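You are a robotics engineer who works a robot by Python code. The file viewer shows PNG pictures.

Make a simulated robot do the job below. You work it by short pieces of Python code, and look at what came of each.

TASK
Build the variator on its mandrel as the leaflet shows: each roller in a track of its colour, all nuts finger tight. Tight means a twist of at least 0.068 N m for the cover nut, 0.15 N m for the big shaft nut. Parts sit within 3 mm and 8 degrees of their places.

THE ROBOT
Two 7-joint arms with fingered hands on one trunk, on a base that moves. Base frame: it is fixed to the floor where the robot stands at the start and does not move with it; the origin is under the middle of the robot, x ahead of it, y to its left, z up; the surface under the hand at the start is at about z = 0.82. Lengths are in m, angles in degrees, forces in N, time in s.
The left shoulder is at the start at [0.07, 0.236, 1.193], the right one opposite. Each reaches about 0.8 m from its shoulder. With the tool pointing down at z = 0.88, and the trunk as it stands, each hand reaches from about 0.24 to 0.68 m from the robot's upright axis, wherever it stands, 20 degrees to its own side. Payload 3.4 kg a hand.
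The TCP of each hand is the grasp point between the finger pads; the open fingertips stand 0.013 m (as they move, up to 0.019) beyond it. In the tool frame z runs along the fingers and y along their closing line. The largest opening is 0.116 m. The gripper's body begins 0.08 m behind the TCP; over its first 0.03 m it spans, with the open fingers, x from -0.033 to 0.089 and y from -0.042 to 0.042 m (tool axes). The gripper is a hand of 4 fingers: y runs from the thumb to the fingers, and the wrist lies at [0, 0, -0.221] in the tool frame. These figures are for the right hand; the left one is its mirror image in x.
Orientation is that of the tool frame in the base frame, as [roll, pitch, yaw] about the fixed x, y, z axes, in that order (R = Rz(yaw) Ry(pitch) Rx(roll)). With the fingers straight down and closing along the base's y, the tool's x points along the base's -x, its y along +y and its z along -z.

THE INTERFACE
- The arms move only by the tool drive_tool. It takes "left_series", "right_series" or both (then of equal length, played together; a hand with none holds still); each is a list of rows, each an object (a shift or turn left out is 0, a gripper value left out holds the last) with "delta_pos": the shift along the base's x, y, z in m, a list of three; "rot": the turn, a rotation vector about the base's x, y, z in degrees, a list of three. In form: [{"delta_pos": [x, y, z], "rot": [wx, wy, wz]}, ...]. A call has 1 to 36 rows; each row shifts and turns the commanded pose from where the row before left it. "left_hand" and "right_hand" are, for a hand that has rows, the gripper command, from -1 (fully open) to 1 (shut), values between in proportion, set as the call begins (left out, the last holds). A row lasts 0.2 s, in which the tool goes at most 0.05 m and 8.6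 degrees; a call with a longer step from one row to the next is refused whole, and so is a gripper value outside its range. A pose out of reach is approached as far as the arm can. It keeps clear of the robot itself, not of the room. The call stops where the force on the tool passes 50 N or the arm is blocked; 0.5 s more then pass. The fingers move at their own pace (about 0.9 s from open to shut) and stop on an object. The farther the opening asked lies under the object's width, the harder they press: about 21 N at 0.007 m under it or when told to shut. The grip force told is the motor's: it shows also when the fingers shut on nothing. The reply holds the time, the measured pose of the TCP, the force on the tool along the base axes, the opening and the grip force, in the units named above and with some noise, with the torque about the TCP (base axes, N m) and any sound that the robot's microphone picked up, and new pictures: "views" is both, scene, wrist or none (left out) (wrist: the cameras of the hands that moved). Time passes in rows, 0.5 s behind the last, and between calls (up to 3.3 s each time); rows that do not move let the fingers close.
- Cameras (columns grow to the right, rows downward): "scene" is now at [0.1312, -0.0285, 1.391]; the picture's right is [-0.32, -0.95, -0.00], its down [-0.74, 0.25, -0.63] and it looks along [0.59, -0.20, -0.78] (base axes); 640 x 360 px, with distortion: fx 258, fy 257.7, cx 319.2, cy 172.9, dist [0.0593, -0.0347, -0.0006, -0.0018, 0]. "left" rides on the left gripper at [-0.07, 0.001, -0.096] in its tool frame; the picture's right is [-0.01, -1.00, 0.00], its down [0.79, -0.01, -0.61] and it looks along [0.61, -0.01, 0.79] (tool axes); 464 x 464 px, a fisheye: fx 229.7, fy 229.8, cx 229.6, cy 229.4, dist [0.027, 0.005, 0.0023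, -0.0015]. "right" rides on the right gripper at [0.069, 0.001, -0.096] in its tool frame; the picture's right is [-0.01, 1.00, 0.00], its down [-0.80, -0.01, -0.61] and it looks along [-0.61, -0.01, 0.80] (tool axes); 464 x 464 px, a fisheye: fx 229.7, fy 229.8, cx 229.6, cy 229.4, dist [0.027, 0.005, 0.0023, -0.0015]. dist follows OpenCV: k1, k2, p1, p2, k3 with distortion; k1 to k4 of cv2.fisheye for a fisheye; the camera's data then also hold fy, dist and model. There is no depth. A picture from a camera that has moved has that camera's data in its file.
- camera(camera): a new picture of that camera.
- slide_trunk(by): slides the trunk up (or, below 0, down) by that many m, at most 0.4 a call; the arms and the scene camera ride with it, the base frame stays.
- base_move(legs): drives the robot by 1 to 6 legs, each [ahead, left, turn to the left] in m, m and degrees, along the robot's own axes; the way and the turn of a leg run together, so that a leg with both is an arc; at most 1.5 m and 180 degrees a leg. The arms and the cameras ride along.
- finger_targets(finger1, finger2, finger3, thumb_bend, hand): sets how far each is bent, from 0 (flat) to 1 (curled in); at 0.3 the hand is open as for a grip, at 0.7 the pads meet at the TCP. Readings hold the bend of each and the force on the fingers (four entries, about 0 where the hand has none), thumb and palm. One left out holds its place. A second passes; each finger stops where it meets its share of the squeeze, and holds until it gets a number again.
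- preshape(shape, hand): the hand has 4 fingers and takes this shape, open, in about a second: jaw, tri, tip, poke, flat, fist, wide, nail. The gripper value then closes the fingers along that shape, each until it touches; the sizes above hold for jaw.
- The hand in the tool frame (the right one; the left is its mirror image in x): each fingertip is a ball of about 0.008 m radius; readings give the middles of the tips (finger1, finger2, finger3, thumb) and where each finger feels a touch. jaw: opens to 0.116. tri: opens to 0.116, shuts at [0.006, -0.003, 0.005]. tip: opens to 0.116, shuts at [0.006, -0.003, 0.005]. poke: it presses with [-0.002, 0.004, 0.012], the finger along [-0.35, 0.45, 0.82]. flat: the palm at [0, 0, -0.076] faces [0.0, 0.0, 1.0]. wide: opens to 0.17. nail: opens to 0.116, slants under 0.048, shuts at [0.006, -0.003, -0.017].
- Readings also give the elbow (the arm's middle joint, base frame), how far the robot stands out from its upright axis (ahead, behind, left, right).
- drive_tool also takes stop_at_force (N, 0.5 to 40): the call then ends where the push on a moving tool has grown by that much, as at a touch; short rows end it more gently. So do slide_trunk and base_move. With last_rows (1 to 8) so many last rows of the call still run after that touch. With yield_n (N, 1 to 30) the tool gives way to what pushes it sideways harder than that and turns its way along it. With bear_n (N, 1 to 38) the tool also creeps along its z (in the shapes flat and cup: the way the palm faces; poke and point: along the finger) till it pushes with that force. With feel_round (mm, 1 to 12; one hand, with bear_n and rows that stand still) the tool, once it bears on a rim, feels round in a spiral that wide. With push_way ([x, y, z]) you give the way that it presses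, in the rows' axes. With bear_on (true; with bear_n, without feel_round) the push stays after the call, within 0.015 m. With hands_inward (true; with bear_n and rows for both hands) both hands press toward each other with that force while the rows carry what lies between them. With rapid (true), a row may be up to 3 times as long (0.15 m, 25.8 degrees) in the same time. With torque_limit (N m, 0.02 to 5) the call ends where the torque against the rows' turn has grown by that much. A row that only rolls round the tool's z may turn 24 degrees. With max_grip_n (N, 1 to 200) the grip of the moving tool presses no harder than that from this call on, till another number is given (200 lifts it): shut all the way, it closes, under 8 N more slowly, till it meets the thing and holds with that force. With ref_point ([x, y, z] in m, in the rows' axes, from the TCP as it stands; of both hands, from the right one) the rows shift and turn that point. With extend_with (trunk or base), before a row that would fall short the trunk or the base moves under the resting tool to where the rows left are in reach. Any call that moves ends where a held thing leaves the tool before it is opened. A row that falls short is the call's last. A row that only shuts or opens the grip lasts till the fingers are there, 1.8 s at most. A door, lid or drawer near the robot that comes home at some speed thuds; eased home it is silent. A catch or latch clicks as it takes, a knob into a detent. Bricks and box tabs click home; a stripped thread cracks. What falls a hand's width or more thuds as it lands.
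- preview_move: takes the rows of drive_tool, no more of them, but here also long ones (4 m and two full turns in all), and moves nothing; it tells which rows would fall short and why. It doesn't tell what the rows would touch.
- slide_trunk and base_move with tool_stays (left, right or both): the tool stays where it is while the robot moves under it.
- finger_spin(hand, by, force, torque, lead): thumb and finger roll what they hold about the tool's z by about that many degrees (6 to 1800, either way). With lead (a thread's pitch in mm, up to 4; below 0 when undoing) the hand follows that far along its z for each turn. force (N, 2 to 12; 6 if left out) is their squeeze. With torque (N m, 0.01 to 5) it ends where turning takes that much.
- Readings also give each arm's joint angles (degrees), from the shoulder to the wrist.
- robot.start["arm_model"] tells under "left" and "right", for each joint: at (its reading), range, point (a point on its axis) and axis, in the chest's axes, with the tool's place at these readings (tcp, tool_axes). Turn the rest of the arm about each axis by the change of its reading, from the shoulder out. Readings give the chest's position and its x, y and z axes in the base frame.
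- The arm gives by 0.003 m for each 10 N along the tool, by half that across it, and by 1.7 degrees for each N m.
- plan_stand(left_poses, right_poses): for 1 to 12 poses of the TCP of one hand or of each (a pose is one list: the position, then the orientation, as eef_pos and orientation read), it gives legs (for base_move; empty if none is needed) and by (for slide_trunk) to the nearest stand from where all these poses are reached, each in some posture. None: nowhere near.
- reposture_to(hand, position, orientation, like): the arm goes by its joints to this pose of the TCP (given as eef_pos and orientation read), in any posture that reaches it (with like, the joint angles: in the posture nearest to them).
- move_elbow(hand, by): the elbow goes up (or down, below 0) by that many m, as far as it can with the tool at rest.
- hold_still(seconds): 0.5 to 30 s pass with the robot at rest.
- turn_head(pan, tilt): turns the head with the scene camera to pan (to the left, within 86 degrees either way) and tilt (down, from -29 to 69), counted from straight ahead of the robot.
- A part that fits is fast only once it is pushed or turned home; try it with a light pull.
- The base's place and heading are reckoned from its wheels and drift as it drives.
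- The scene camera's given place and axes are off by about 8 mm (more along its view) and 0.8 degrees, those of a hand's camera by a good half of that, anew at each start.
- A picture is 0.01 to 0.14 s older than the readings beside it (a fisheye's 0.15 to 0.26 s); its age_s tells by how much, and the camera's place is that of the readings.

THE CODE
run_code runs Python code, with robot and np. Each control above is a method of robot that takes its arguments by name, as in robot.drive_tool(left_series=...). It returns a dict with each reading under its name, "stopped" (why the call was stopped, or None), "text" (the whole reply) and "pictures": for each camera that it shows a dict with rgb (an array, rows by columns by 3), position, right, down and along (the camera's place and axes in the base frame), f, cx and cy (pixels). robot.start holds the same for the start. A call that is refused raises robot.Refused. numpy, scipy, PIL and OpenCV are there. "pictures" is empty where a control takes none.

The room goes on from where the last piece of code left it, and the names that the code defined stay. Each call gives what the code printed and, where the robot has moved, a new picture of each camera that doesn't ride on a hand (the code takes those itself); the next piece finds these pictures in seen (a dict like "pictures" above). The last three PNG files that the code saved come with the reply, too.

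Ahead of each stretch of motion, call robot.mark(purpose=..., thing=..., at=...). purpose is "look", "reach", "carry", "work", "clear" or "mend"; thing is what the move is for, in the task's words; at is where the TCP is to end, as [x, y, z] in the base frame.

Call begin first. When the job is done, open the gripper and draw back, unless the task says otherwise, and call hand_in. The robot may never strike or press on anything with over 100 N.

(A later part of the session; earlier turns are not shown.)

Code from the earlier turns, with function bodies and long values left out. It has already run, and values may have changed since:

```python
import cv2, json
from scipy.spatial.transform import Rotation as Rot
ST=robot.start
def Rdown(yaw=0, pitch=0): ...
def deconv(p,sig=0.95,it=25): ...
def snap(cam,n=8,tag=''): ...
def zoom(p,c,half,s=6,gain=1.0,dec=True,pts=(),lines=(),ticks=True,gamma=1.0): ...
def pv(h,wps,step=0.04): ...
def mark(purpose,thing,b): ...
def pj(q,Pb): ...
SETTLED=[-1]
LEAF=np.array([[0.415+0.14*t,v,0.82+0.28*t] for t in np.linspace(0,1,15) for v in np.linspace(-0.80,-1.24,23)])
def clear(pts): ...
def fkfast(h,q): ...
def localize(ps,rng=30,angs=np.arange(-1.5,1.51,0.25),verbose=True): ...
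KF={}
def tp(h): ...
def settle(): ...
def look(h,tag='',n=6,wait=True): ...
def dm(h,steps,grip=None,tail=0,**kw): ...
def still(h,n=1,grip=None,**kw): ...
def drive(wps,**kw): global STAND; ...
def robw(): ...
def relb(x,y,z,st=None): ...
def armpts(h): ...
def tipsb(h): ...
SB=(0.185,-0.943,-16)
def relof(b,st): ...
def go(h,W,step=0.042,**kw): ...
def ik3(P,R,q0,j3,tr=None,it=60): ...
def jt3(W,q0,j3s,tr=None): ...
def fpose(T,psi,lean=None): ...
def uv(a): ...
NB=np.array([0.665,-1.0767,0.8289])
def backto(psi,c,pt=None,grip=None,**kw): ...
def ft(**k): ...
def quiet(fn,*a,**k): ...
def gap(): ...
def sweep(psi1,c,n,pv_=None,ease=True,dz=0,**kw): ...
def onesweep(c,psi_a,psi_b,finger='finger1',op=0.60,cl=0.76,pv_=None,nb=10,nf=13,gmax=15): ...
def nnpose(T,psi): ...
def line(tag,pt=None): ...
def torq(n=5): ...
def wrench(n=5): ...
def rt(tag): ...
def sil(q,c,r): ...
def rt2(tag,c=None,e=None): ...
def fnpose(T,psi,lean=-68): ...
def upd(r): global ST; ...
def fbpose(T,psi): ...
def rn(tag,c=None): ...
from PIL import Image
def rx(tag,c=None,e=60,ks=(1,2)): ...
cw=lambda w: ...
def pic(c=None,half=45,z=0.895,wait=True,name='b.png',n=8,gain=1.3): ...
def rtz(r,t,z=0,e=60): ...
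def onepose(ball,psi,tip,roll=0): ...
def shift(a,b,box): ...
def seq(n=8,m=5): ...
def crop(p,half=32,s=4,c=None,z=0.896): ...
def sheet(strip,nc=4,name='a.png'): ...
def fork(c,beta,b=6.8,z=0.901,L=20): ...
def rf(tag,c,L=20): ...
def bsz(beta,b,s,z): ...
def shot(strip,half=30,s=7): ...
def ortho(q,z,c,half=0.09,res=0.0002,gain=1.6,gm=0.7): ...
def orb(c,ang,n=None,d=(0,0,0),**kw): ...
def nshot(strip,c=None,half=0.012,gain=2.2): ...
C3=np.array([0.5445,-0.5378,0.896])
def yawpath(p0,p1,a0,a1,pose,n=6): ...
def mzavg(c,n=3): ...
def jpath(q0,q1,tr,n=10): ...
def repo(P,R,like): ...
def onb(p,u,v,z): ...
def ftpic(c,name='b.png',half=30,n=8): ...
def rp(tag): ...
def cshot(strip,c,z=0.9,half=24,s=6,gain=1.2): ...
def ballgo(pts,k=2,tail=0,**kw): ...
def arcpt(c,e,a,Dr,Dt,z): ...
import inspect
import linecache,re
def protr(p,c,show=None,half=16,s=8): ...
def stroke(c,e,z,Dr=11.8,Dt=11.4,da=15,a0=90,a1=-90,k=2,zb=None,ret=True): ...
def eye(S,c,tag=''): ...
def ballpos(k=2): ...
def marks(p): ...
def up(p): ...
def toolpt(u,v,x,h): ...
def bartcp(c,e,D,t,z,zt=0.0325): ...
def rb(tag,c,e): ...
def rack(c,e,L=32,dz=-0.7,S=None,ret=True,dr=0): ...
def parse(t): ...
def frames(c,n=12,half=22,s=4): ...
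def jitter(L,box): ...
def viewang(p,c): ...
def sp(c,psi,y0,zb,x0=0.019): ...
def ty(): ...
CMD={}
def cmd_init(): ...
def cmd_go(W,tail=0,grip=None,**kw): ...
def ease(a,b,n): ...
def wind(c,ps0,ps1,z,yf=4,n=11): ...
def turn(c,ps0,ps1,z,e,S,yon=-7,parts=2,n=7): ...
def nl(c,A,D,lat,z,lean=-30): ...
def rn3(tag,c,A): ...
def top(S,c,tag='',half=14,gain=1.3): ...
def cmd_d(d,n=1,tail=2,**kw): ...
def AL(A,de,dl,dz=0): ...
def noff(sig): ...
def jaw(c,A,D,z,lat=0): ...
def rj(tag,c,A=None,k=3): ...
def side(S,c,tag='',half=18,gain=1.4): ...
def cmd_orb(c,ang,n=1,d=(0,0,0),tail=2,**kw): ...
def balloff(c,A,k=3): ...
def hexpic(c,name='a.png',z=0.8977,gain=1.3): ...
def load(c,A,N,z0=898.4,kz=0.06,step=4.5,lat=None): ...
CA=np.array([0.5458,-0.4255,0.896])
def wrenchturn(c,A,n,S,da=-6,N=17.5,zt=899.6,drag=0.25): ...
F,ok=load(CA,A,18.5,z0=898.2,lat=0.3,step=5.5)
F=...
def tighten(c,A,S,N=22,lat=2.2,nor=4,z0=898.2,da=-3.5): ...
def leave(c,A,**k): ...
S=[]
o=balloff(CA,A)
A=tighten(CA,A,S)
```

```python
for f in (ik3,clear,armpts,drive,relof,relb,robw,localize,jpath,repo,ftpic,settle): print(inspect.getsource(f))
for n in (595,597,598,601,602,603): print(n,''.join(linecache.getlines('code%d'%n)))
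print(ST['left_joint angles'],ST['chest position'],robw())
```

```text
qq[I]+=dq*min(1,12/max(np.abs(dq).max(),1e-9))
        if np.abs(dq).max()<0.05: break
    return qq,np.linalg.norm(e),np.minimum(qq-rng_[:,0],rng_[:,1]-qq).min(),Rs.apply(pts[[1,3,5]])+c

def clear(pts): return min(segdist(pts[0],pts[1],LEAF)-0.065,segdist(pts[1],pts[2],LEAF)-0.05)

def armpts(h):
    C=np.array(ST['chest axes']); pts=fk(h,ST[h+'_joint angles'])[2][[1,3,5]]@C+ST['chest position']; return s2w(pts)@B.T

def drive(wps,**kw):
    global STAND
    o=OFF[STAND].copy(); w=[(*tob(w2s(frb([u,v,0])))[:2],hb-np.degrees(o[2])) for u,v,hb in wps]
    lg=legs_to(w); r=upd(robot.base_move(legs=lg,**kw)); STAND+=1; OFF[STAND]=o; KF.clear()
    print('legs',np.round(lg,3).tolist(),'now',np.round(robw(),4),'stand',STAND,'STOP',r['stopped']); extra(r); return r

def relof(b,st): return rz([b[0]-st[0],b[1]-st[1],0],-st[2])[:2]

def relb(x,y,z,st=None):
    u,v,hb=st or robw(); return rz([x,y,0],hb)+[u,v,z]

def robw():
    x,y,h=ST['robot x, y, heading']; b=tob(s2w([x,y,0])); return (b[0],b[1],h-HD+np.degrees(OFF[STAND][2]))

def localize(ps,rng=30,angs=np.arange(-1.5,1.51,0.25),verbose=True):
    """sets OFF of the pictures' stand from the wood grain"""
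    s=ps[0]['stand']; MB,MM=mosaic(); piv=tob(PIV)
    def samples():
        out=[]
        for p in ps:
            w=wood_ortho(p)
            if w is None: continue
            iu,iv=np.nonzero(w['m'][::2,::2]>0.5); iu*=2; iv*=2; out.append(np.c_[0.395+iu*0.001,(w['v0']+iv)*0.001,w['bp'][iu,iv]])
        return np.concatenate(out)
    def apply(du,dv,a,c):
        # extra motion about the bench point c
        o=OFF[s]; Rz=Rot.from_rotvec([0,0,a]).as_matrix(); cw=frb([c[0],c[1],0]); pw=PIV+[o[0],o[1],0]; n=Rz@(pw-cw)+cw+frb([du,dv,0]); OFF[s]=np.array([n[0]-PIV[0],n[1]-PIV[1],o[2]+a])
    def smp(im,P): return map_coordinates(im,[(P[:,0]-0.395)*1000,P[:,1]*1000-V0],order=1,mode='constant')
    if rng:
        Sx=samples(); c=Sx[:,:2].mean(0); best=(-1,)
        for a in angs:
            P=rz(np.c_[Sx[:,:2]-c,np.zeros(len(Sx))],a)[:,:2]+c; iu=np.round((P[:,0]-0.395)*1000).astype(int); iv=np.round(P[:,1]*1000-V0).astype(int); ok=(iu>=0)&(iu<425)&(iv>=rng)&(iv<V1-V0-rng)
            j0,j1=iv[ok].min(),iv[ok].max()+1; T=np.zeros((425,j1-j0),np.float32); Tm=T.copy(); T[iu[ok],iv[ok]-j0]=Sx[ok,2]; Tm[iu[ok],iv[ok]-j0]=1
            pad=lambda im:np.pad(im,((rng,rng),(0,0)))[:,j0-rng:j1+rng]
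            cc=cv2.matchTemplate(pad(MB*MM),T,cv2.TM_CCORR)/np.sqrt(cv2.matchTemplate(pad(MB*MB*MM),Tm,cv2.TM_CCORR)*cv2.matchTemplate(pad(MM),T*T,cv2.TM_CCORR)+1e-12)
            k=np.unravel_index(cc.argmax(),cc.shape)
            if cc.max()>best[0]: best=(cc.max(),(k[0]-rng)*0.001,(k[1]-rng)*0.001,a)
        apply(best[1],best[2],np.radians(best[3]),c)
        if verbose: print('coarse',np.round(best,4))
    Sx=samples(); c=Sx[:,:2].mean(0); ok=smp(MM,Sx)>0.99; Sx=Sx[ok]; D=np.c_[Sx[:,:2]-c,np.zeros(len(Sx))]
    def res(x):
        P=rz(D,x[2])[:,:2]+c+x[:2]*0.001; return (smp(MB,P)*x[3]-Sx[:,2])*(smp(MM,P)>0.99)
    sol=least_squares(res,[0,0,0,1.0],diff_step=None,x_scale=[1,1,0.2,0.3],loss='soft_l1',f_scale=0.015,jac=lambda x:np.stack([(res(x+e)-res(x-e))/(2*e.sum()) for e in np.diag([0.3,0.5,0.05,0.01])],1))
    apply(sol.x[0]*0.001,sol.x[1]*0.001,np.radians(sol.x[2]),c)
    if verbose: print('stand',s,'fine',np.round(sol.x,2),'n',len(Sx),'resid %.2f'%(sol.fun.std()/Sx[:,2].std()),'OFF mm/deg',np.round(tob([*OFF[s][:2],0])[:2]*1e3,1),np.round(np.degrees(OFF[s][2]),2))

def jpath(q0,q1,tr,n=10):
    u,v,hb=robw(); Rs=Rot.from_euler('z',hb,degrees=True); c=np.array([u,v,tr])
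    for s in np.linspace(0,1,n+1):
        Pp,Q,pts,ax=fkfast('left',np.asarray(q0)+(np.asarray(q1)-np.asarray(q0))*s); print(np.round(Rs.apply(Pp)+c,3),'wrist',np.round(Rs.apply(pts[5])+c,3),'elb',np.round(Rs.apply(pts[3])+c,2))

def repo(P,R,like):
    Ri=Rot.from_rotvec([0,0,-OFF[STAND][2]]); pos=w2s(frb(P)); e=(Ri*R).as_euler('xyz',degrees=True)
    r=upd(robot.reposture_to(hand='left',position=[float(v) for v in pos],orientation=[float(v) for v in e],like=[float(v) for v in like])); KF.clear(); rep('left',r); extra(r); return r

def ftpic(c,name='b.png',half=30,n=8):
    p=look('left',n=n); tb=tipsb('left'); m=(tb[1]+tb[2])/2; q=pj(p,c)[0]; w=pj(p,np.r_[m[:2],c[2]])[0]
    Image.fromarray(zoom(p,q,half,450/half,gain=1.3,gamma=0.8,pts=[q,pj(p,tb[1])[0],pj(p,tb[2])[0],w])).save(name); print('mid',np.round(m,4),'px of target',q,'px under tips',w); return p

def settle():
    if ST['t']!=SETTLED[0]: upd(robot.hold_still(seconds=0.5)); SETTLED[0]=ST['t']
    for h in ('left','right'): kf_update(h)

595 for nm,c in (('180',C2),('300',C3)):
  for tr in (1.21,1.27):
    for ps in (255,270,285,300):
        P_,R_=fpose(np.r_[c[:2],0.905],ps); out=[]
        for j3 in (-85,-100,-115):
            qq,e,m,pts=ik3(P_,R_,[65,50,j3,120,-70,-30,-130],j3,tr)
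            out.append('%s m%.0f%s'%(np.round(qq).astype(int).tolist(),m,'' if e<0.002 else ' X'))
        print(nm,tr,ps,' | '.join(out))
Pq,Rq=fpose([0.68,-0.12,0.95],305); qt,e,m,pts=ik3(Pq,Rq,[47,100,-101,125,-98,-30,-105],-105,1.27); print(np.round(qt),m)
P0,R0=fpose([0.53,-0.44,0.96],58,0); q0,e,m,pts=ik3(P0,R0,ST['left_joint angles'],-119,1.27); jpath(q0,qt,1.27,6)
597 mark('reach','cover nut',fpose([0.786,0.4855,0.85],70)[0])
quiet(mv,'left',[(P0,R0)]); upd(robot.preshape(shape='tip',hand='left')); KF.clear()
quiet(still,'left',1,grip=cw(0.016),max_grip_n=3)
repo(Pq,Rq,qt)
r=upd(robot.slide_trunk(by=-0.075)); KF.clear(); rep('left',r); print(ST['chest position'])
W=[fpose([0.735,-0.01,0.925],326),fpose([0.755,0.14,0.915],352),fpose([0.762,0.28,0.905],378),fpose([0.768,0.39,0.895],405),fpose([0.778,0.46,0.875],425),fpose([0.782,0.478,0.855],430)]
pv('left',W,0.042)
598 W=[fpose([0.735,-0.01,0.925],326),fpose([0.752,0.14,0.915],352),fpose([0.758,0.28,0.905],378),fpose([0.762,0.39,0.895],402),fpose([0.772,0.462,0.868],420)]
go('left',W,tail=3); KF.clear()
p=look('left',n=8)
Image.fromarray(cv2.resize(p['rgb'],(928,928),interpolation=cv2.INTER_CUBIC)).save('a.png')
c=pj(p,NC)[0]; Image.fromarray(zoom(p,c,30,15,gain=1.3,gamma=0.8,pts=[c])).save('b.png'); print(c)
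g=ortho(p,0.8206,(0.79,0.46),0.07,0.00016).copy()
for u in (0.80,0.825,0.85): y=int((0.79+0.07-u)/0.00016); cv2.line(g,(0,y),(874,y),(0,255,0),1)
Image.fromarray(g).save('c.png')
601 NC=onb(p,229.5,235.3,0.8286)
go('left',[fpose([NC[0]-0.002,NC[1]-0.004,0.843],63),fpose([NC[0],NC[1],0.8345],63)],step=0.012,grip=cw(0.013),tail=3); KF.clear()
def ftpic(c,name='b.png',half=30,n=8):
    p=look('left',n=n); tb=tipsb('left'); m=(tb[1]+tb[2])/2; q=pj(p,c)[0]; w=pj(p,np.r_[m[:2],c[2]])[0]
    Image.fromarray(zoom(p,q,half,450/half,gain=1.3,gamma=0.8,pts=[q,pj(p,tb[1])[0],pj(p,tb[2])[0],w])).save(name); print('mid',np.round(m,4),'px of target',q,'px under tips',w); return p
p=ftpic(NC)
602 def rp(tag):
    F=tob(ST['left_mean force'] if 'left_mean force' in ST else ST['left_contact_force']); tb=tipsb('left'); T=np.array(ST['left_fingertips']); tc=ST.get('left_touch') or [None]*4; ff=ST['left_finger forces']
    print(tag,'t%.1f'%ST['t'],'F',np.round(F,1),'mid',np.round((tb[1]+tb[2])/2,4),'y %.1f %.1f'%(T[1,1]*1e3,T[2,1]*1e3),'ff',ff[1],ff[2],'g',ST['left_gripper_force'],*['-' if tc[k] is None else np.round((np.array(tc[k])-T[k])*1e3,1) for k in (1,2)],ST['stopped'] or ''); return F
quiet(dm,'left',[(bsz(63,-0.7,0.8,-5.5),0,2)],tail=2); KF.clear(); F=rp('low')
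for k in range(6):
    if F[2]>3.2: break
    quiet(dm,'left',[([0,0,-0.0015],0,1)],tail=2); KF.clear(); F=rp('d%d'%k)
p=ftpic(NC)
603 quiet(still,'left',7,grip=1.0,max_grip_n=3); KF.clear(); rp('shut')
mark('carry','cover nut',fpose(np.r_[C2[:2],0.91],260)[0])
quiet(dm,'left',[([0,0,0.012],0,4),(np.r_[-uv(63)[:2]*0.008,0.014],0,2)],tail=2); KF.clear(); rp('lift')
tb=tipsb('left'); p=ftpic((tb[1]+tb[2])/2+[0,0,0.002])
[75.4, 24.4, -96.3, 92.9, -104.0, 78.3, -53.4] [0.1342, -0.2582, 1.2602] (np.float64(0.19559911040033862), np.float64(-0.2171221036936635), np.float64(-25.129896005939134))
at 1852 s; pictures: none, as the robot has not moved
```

```python
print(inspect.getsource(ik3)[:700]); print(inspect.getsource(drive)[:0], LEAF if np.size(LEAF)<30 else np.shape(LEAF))
_robw=robw
def ikat(st,P,R,q0,j3,tr):
    global robw
    robw=lambda:st
    try: return ik3(P,R,q0,j3,tr)
    finally: robw=_robw
def best(st,P,R,seeds,tr,j3s=(-130,-110,-90,-70,-50,-30)):
    out=[]
    for q0 in seeds:
        for j3 in j3s:
            q=list(q0); q[2]=j3; qq,e,m,pts=ikat(st,P,R,q,j3,tr)
            if e<0.002 and m>0: out.append((min(m,25)+min(clear(pts),0.04)*500,np.round(qq).astype(int).tolist(),round(m),round(clear(pts),3),np.round(pts[1],2).tolist()))
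    return sorted(out,reverse=True)[:2]
NB3=np.r_[NB[:2],0.8275]; seedsL=[[65,40,-100,110,-70,-30,-130],[40,60,-80,100,-90,-40,-100]]; seedsU=[[70,30,-100,100,-100,75,0]]
for st in (SB,):
  for tr in (1.19,1.26):
    print('stand',st,'trunk',tr)
    for ps in (-105,-87,-57,-27): print(' pick',ps,best(st,*fpose(NB3,ps),seedsL,tr))
    for ps in (-30,0,30,60): print(' place',ps,best(st,*fpose(np.r_[C3[:2],0.9085],ps),seedsL,tr))
```

```text
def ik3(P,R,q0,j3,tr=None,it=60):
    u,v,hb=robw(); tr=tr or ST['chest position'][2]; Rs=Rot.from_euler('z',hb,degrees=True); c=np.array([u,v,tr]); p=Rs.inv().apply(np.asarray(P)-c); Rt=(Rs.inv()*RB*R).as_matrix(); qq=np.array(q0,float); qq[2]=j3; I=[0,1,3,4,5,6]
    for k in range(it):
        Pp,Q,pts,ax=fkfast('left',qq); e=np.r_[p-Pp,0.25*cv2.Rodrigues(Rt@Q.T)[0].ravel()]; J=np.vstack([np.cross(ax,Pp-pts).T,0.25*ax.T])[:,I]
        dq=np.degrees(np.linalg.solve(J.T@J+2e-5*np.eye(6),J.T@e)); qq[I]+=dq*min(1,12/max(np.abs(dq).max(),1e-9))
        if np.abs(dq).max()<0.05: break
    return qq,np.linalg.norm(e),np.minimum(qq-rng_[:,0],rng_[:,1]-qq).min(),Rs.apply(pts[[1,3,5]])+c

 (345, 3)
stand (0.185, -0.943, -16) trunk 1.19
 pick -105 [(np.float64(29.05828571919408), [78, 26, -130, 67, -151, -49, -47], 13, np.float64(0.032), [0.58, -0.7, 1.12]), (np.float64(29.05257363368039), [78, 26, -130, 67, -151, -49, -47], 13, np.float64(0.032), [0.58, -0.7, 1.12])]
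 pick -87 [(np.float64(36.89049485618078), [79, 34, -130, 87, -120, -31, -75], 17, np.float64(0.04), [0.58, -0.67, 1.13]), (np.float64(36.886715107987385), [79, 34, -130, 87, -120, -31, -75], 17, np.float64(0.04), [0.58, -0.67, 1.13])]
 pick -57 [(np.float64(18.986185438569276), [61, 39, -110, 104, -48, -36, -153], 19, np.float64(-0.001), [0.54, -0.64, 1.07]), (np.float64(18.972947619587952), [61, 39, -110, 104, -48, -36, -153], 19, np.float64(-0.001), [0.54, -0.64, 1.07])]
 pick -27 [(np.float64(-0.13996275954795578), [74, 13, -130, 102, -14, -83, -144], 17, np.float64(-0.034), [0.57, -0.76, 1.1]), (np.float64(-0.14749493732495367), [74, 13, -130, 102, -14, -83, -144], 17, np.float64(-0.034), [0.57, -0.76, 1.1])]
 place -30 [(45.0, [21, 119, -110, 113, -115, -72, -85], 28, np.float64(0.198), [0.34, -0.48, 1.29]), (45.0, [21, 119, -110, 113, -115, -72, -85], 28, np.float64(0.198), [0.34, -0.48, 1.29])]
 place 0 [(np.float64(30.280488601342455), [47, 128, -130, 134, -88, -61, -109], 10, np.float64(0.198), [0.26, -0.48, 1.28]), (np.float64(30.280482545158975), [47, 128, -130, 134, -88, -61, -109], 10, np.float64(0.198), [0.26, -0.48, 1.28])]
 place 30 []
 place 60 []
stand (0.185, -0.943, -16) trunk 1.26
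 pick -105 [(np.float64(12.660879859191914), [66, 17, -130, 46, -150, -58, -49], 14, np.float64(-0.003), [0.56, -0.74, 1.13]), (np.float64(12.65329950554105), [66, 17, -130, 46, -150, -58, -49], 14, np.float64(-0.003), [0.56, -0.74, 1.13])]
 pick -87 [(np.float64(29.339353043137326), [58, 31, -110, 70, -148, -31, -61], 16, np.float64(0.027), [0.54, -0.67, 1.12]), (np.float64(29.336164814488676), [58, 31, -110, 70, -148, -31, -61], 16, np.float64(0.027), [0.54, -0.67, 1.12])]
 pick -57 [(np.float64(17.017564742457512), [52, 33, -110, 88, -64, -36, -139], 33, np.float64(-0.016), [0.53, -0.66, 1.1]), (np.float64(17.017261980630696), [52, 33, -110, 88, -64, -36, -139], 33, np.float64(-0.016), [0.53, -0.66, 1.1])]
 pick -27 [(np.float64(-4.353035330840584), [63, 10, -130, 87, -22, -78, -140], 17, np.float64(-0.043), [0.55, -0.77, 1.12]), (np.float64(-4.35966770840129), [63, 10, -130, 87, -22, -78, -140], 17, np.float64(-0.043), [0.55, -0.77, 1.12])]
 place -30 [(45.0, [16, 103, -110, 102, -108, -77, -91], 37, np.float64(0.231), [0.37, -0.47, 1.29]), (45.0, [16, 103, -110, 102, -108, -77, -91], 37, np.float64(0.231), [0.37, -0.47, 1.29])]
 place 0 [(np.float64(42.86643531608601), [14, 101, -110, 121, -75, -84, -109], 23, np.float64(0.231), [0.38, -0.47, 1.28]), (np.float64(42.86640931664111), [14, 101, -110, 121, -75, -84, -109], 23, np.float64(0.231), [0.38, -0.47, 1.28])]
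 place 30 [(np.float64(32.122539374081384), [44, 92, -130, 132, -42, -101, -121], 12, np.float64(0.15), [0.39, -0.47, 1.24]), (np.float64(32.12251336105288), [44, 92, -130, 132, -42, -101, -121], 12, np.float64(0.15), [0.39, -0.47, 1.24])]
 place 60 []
at 1852 s; pictures: none, as the robot has not moved
```

```python
for ps in (-95,-87): print(' pick',ps,best(SB,*fpose(NB3,ps),seedsL,1.22,(-135,-125,-115))[:1])
for ps in (10,20): print(' place',ps,best(SB,*fpose(np.r_[C3[:2],0.9085],ps),seedsL,1.22,(-135,-125,-115))[:1],best(SB,*fpose(np.r_[C3[:2],0.9085],ps),seedsL,1.26,(-135,-125,-115))[:1])
Tb=np.array([0.68,-0.70,0.985]); x,y=relof(Tb,SB); Ta=relb(x,y,0.985); psA=-80+robw()[2]-SB[2]; print(Ta,psA)
Pq,Rq=fpose(Ta,psA)
for j3 in (-130,-120,-110):
    qt,e,m,pts=ik3(Pq,Rq,[60,70,j3,120,-100,-40,-90],j3,1.26); print(np.round(qt),round(m),round(e,4),np.round(pts,2).tolist())
qt,e,m,pts=ik3(Pq,Rq,[60,70,-120,120,-100,-40,-90],-120,1.26)
P0,R0=np.array([0.63,-0.33,0.985]),Rdown(-68); q0,e,m,pts=ik3(P0,R0,ST['left_joint angles'],-100,1.26); print(np.round(q0)); jpath(q0,qt,1.26,6)
```

```text
pick -95 [(np.float64(38.364551146372484), [72, 30, -125, 72, -143, -39, -57], 21, np.float64(0.036), [0.57, -0.69, 1.13])]
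 pick -87 [(np.float64(43.372428610373376), [66, 35, -115, 80, -140, -28, -64], 24, np.float64(0.039), [0.56, -0.66, 1.11])]
 place 10 [(np.float64(30.294171747793058), [49, 116, -135, 134, -72, -74, -119], 10, np.float64(0.211), [0.3, -0.46, 1.27])] [(np.float64(38.09973496388815), [33, 100, -125, 126, -66, -86, -115], 18, np.float64(0.219), [0.36, -0.46, 1.27])]
 place 20 [(np.float64(26.332341898502165), [50, 110, -135, 138, -59, -84, -125], 6, np.float64(0.185), [0.32, -0.46, 1.25])] [(np.float64(34.44858655416496), [35, 96, -125, 130, -54, -93, -119], 14, np.float64(0.185), [0.37, -0.46, 1.26])]
[ 0.7229 -0.0557  0.985 ] -89.12989600593913
[  94.   94. -130.   89. -181.  -64.  -32.] -17 0.0001 [[0.36, -0.03, 1.26], [0.48, 0.22, 1.24], [0.72, 0.16, 1.07]]
[  84.   93. -120.   89. -180.  -64.  -33.] -16 0.0 [[0.36, -0.03, 1.26], [0.48, 0.22, 1.24], [0.72, 0.16, 1.07]]
[  73.   93. -110.   89. -179.  -64.  -34.] -15 0.0 [[0.36, -0.03, 1.26], [0.48, 0.21, 1.25], [0.72, 0.16, 1.07]]
[  90.   31. -100.  102.  -92.   80.  -62.]
[ 0.63  -0.33   0.985] wrist [ 0.63  -0.33   1.206] elb [ 0.63 -0.03  1.26]
[ 0.739 -0.342  0.977] wrist [ 0.688 -0.27   1.179] elb [0.63 0.02 1.25]
[ 0.83  -0.318  0.995] wrist [ 0.732 -0.196  1.152] elb [0.61 0.07 1.25]
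[ 0.876 -0.268  1.021] wrist [ 0.758 -0.113  1.126] elb [0.59 0.11 1.24]
[ 0.869 -0.207  1.034] wrist [ 0.766 -0.023  1.102] elb [0.56 0.15 1.24]
[ 0.815 -0.137  1.026] wrist [0.753 0.068 1.081] elb [0.52 0.19 1.24]
[ 0.723 -0.056  1.005] wrist [0.72  0.156 1.066] elb [0.48 0.22 1.24]
at 1852 s; pictures: none, as the robot has not moved
```

```python
def jsweep(q0,q1,tr):
    u,v,hb=robw(); Rs=Rot.from_euler('z',hb,degrees=True); c=np.array([u,v,tr])
    return np.array([Rs.apply(fkfast('left',np.asarray(q0)+(np.asarray(q1)-np.asarray(q0))*s)[0])+c for s in np.linspace(0,1,11)])
res=[]
for Tb in ([0.58,-0.66,1.0],[0.62,-0.70,1.0],[0.60,-0.74,1.0]):
    x,y=relof(Tb,SB); Ta=relb(x,y,1.0)
    for ps in (-25,-45,-60):
        Pq,Rq=fpose(Ta,ps+robw()[2]-SB[2])
        for j3 in (-125,-110):
            qt,e,m,pts=ik3(Pq,Rq,[50,80,j3,120,-100,-50,-90],j3,1.26)
            if e>0.002 or m<10 or qt[5]>0: continue
            for P0,ya in (([0.56,-0.30,0.99],-68),([0.56,-0.2,1.0],-68)):
                q0,e0,m0,_=ik3(np.array(P0),Rdown(ya),ST['left_joint angles'],-100,1.26); T=jsweep(q0,qt,1.26)
                res.append((round(T[:,0].max(),3),round(T[:,2].min(),3),Tb,ps,j3,P0,np.round(qt).astype(int).tolist(),round(m)))
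for r_ in sorted(res)[:12]: print(r_)
print(np.round(tp('left')[0],3))
```

```text
(np.float64(0.668), np.float64(0.944), [0.58, -0.66, 1.0], -45, -110, [0.56, -0.2, 1.0], [47, 125, -110, 127, -137, -45, -75], 17)
(np.float64(0.679), np.float64(0.922), [0.58, -0.66, 1.0], -45, -110, [0.56, -0.3, 0.99], [47, 125, -110, 127, -137, -45, -75], 17)
(np.float64(0.68), np.float64(0.959), [0.62, -0.7, 1.0], -45, -110, [0.56, -0.2, 1.0], [57, 119, -110, 129, -134, -33, -75], 15)
(np.float64(0.689), np.float64(0.94), [0.62, -0.7, 1.0], -45, -110, [0.56, -0.3, 0.99], [57, 119, -110, 129, -134, -33, -75], 15)
[ 0.625 -0.359  0.904]
at 1852 s; pictures: none, as the robot has not moved
```

```python
x,y=relof([0.62,-0.70],SB); Ta=relb(x,y,1.0); Pq,Rq=fpose(Ta,-45+robw()[2]-SB[2]); qt,e,m,pts=ik3(Pq,Rq,[57,119,-110,129,-134,-33,-75],-110,1.26)
mark('reach','cover nut',fpose(NB3,-87)[0])
b,R=tp('left'); quiet(go,'left',[(b+[-0.005,0.01,0.05],R),(np.array([0.56,-0.2,1.0]),Rdown(-68))],step=0.045); KF.clear()
upd(robot.preshape(shape='tip',hand='left')); quiet(still,'left',1,grip=cw(0.016),max_grip_n=3)
repo(Pq,Rq,qt); print(ST['left_joint angles'],ST['stands out'],ST['right_eef_pos'],np.round(tp('right')[0],3))
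```

```text
left t=1861.1 at [ 0.6637 -0.0469  1.0197] yaw -54.4 tilt [ 32.1 -44.8] F [-0.1 -0.  -0.1] M [-0.02  0.03  0.01] w 0.0153 g 0.1 j [  53  119 -108  130 -132  -35  -77]
  >> stops so far: 2, the hardest at 64 N
[52.8, 119.4, -107.5, 130.0, -132.0, -34.8, -76.9] [0.379, 0.263, 0.55, 0.573] [0.1275, -0.7047, 1.1214] [ 0.294 -0.655  1.122]
at 1861 s; pictures: scene
```

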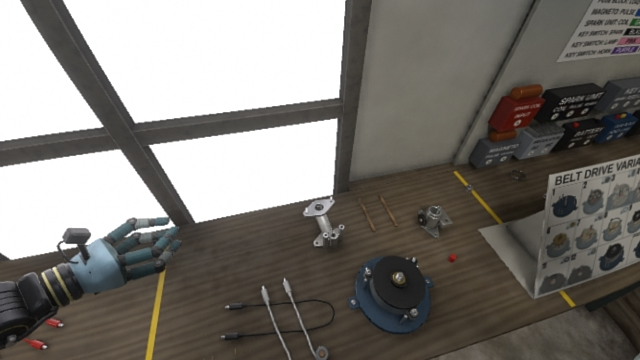

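```python
r=drive([(0.10,-0.33,-16),(0.095,-0.67,-16),SB])
settle(); s1=snap('scene',4); s2=snap('left',6); localize([s1,s2]); print(np.round(robw(),4),np.round(tp('left')[0],3),ST['chest position'])
Image.fromarray(cv2.resize(s2['rgb'],(928,928),interpolation=cv2.INTER_CUBIC)).save('a.png')
```

```text
legs [[-0.05, -0.139, 9.13], [0.089, -0.328, 0.0], [0.162, -0.238, 0.0]] now [  0.1874  -0.957  -16.1299] stand 12 STOP None
  >> stops so far: 2, the hardest at 64 N
coarse [ 0.9321  0.      0.008  -0.25  ]
stand 12 fine [0.12 0.44 0.06 1.1 ] n 13664 resid 0.35 OFF mm/deg [-1.  -1.7] -1.82
[  0.1874  -0.9469 -16.324 ] [ 0.625 -0.708  1.019] [-0.0391, -0.9744, 1.2578]
at 1867 s; pictures: scene, a.png
```

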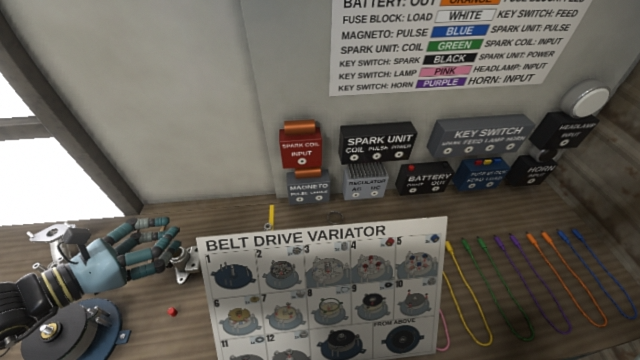

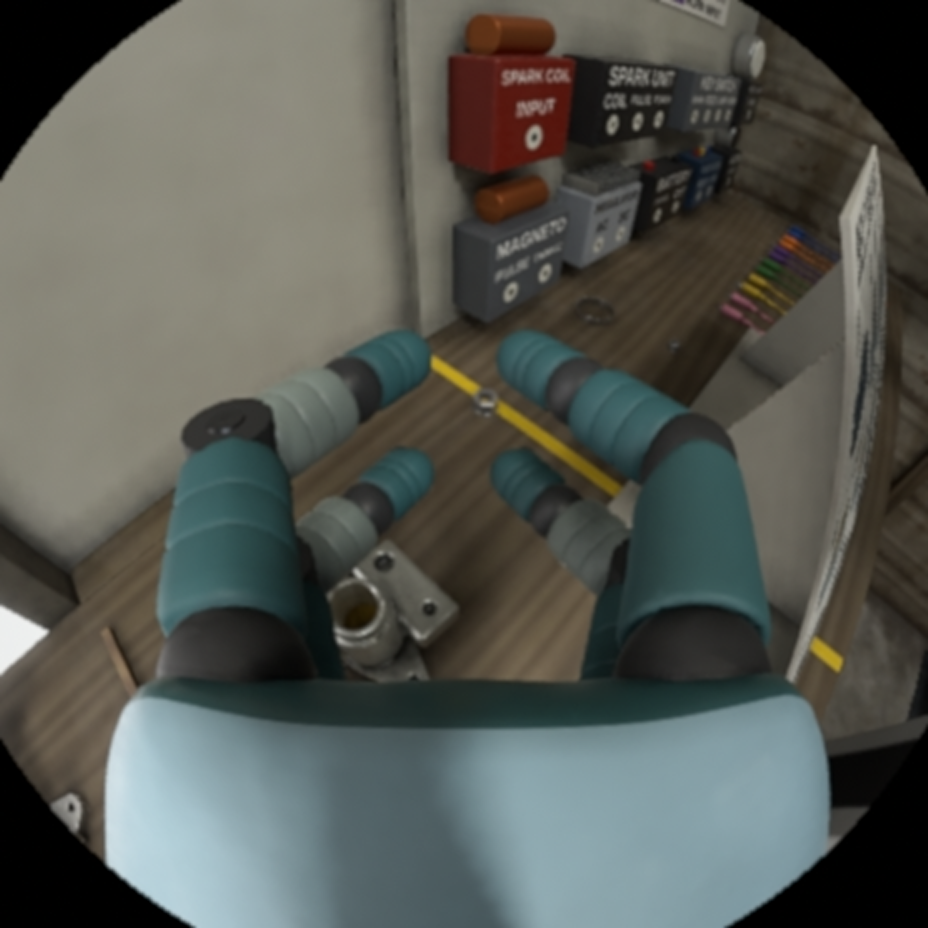

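```python
print(onb(s2,338,172.5,0.826),onb(s2,243,201,0.832))
r=upd(robot.slide_trunk(by=-0.04)); KF.clear()
W=[fpose([0.675,-0.80,0.955],-66),fpose([0.68,-0.92,0.91],-86)]
quiet(go,'left',W,step=0.035,tail=1); KF.clear(); pts=armpts('left'); print(ST['left_joint angles'],np.round(pts,3).tolist(),'clear %.3f'%clear(pts))
W2=[fpose([0.672,-1.0,0.885],-93),fpose([0.667,-1.06,0.858],-94),fpose(NB3,-94)]
q=jt3(W2,ST['left_joint angles'],[ST['left_joint angles'][2]]*2)
for j3 in (ST['left_joint angles'][2],-115,-125):
    qq,e,m,pts=ik3(*W2[-1],q,j3); print(j3,round(m),round(clear(pts),3))
```

```text
[ 0.6836 -1.0777  0.826 ] [ 0.7582 -0.8558  0.832 ]
[53.5, 119.2, -108.3, 129.8, -132.4, -34.7, -76.8] [[0.323, -0.737, 1.221], [0.304, -0.468, 1.279], [0.475, -0.554, 1.042]] clear 0.200
[68, 54, -108, 90, -171, -35, -39] m -7 e 0.000 tcp [ 0.672 -1.001  0.905] wrist [ 0.683 -0.788  0.966] elb [ 0.54 -0.59  1.14]
[66, 41, -108, 82, -167, -32, -43] m -3 e 0.000 tcp [ 0.667 -1.061  0.878] wrist [ 0.682 -0.848  0.939] elb [ 0.56 -0.64  1.12]
[62, 35, -108, 74, -164, -34, -46] m 0 e 0.000 tcp [ 0.665 -1.077  0.847] wrist [ 0.68  -0.865  0.908] elb [ 0.56 -0.67  1.1 ]
-108.3 0 0.045
-115 9 0.042
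-125 22 0.037
at 1868 s; pictures: scene
```

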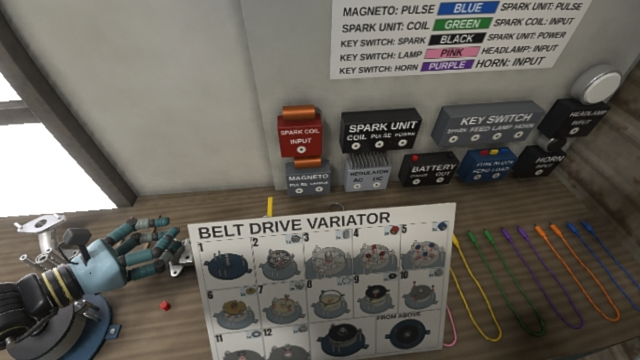

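```python
def trace(W,j3s,q0=None):
    qq=np.array(ST['left_joint angles'] if q0 is None else q0,float)
    for (P,R),j3 in zip(W,np.interp(np.linspace(0,1,len(W)),np.linspace(0,1,len(j3s)),j3s)):
        qq,e,m,pts=ik3(P,R,qq,j3); print(np.round(qq).astype(int).tolist(),'m %.0f e %.3f'%(m,e),'tcp',np.round(P,3),'wrist',np.round(pts[2],3),'clear %.3f'%clear(pts))
    return qq
W=[fpose([0.67,-0.78,0.96],-52),fpose([0.69,-0.87,0.92],-64),fpose([0.69,-0.95,0.895],-76),fpose([0.68,-1.01,0.878],-84),fpose([0.670,-1.055,0.858],-88)]
trace(W+[fpose(NB3,-89)],[-108,-112,-118]); r=pv('left',W,0.035)
```

```text
[65, 105, -108, 127, -132, -22, -74] m 17 e 0.000 tcp [ 0.67  -0.781  0.98 ] wrist [ 0.539 -0.613  1.04 ] clear 0.138
[67, 83, -110, 115, -134, -21, -73] m 29 e 0.000 tcp [ 0.69  -0.871  0.94 ] wrist [ 0.597 -0.679  1.001] clear 0.096
[69, 66, -111, 103, -145, -23, -62] m 19 e 0.000 tcp [ 0.69  -0.951  0.915] wrist [ 0.639 -0.744  0.976] clear 0.082
[70, 53, -113, 95, -149, -26, -57] m 15 e 0.000 tcp [ 0.68  -1.011  0.898] wrist [ 0.658 -0.799  0.959] clear 0.065
[70, 43, -116, 87, -146, -28, -59] m 18 e 0.000 tcp [ 0.67  -1.056  0.878] wrist [ 0.663 -0.843  0.939] clear 0.049
[67, 35, -118, 79, -141, -31, -63] m 23 e 0.000 tcp [ 0.665 -1.077  0.847] wrist [ 0.661 -0.865  0.908] clear 0.040
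preview left : every row is in reach
at 1868 s; pictures: scene
```

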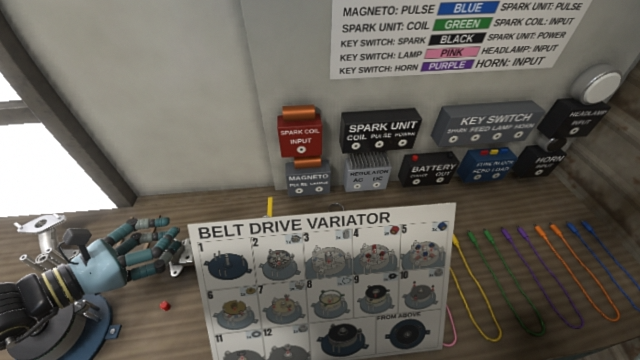

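```python
quiet(go,'left',W[:4]+[fpose([0.677,-1.04,0.866],-87)],step=0.03,tail=2); KF.clear(); pts=armpts('left'); print(ST['left_joint angles'],'clear %.3f'%clear(pts),np.round(tp('left')[0],3),ST['left_contact_force'])
p=look('left',n=8); c=pj(p,np.r_[NB[:2],0.8286])[0]; print(c)
Image.fromarray(cv2.resize(p['rgb'],(928,928),interpolation=cv2.INTER_CUBIC)).save('a.png')
Image.fromarray(zoom(deconv(p,0.85,6),c,30,15,gain=1.6,gamma=0.8,pts=[c])).save('b.png')
```

```text
[71.2, 46.2, -115.7, 90.0, -147.0, -27.5, -58.2] clear 0.060 [ 0.681 -1.042  0.885] [0.6, -0.6, 0.3]
[252.0233 227.8122]
at 1872 s; pictures: scene, a.png, b.png
```

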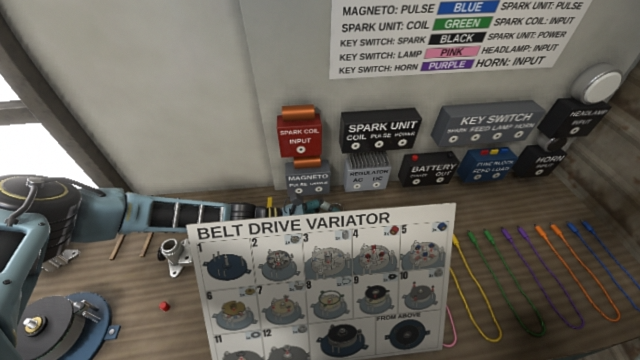

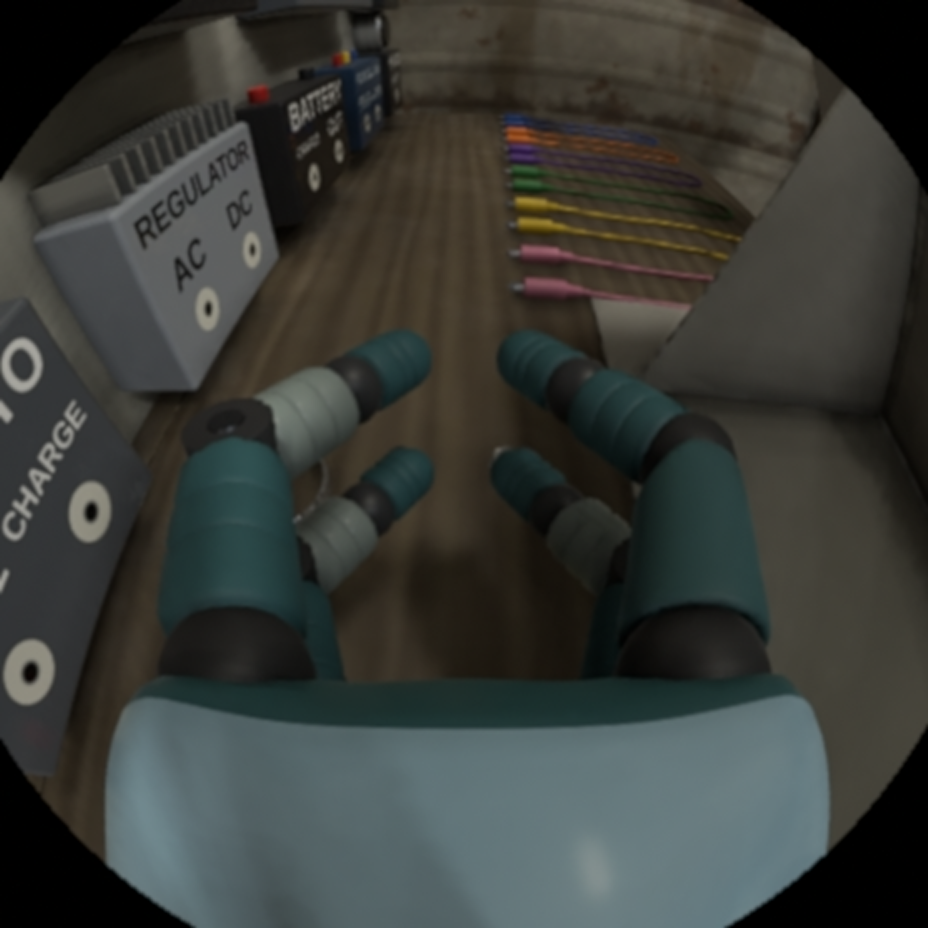

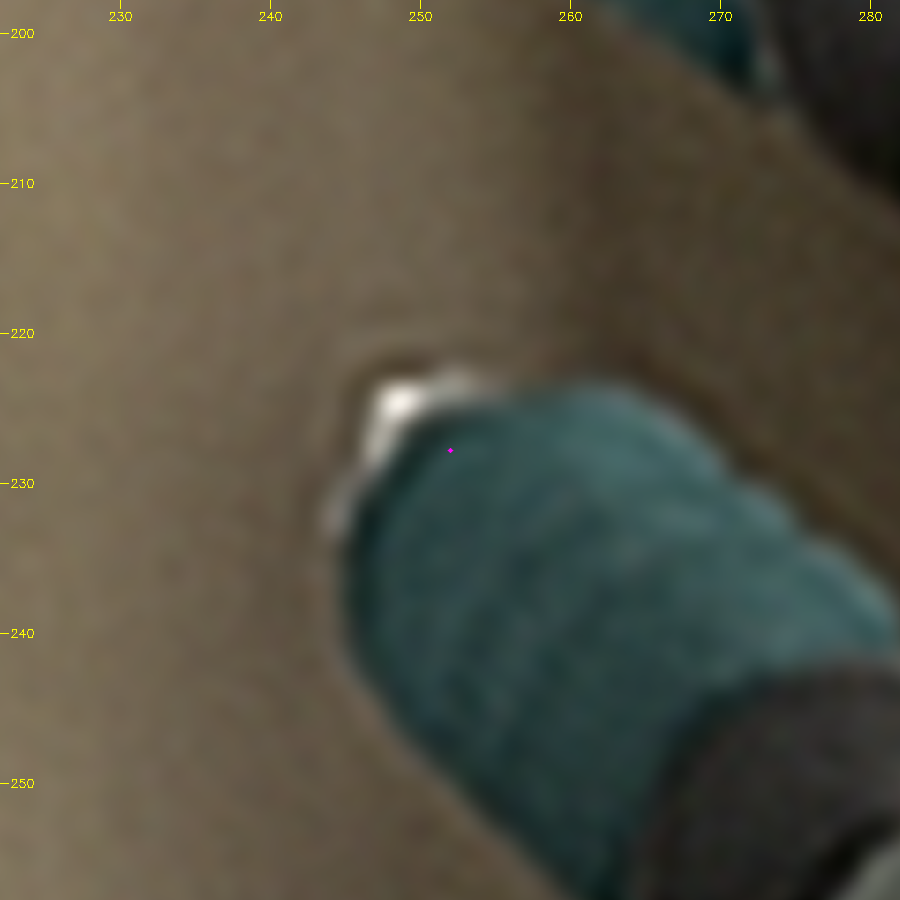

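```python
NBt=np.r_[NB[:2],0.8286]
quiet(go,'left',[fpose([NB[0]+0.002,NB[1]+0.008,0.846],-89),fpose([NB[0],NB[1],0.8355],-89)],step=0.012,grip=cw(0.013),tail=3,stop_at_force=8); KF.clear(); rp('hover'); print('clear %.3f'%clear(armpts('left')))
p=look('left',n=8); q=deconv(p,0.85,6); tb=tipsb('left'); m=(tb[1]+tb[2])/2; c=pj(p,NBt)[0]; w=pj(p,np.r_[m[:2],0.8286])[0]; print(c,w)
Image.fromarray(zoom(q,c,30,15,gain=1.8,gamma=0.8,pts=[c,w])).save('b.png')
```

```text
hover t1875.0 F [-0.2  0.   0.1] mid [ 0.6624 -1.078   0.8354] y 14.0 -14.7 ff 0.1 0.0 g 0.1 - - 
clear 0.044
[227.0753 244.4402] [231.3084 242.8627]
at 1876 s; pictures: scene, b.png
```

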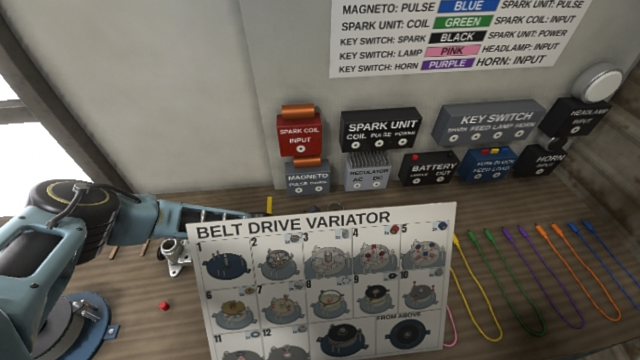

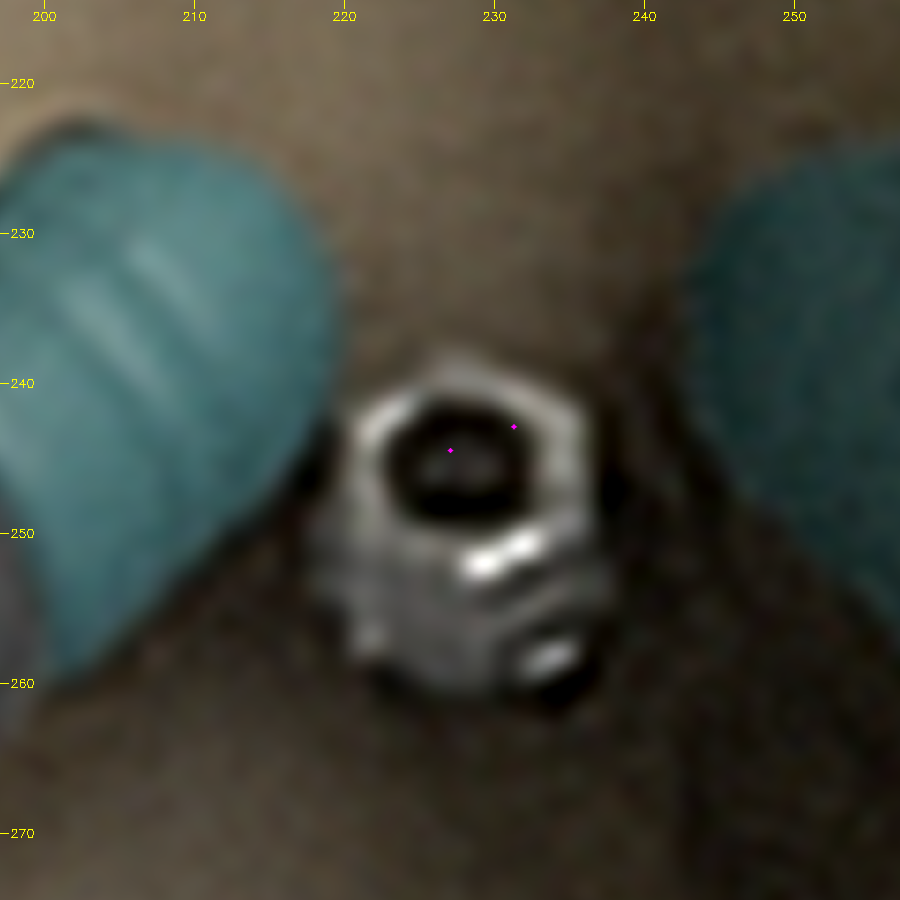

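```python
quiet(dm,'left',[(bsz(-89,-2.8,2.0,-1.5),0,1),(bsz(-89,0,0,-4.5),0,2)],tail=2); KF.clear(); F=rp('low')
for k in range(6):
    if F[2]>3.2: break
    quiet(dm,'left',[([0,0,-0.0015],0,1)],tail=2); KF.clear(); F=rp('d%d'%k)
p=look('left',n=8); q=deconv(p,0.85,6); tb=tipsb('left'); m=(tb[1]+tb[2])/2; w=pj(p,np.r_[m[:2],0.8286])[0]; print(w)
Image.fromarray(zoom(q,w,30,15,gain=1.8,gamma=0.8,pts=[w])).save('b.png')
```

```text
low t1876.6 F [0.2 0.2 0.3] mid [ 0.6637 -1.0748  0.8295] y 14.0 -14.7 ff 0.0 0.0 g 0.1 - - 
d0 t1877.3 F [ 0.4 -0.1 -0.1] mid [ 0.6642 -1.075   0.8275] y 14.0 -14.7 ff 0.0 0.0 g 0.0 - - 
d1 t1878.0 F [ 0.5 -0.2  2.3] mid [ 0.6643 -1.0757  0.826 ] y 14.0 -14.7 ff 2.4 1.3 g 0.0 [3.6 0.5 5.1] [ 6.4 -0.5  3.4] 
d2 t1878.7 F [ 0.3 -0.4  7.1] mid [ 0.6639 -1.0754  0.826 ] y 14.0 -14.7 ff 4.0 3.5 g 0.0 [4.3 0.3 6.7] [ 4.3 -0.7  6.3] 
[230.4306 235.2711]
at 1879 s; pictures: scene, b.png
```

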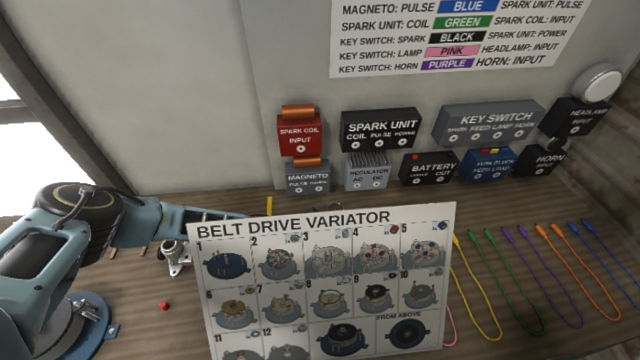

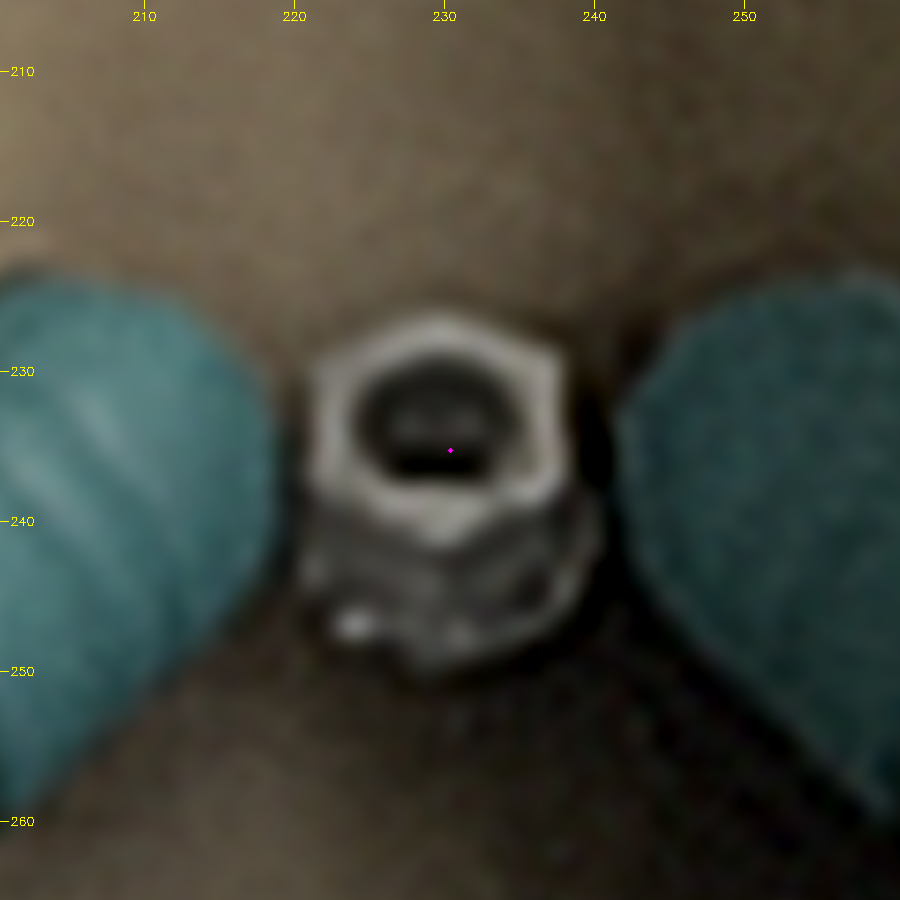

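```python
quiet(still,'left',7,grip=1.0,max_grip_n=3); KF.clear(); rp('shut')
mark('carry','cover nut',fpose(np.r_[C3[:2],0.91],15)[0])
quiet(dm,'left',[([0,0,0.012],0,4),(np.r_[-uv(-89)[:2]*0.008,0.014],0,2)],tail=2); KF.clear(); rp('lift')
def heldpic(name='b.png',gain=1.8,pts=()):
    SETTLED[0]=ST['t']; p=look('left',n=6); q=deconv(p,0.85,6); Image.fromarray(zoom(q,(231,240),30,15,gain=gain,gamma=0.8,pts=[pj(p,x)[0] for x in pts])).save(name); return p
p=heldpic()
```

```text
shut t1881.2 F [1.  0.7 8.2] mid [ 0.6652 -1.0744  0.8266] y 12.5 -11.4 ff 8.5 4.4 g 3.1 [ 3.4 -1.3  6.5] [1.7 3.8 2.1] 
lift t1882.9 F [-0.3  0.   0.2] mid [ 0.665  -1.0665  0.8511] y 11.8 -11.4 ff 3.1 3.1 g 2.9 [-0.2 -5.9  0.2] [-0.4  7.8  0.1]
at 1883 s; pictures: scene, b.png
```

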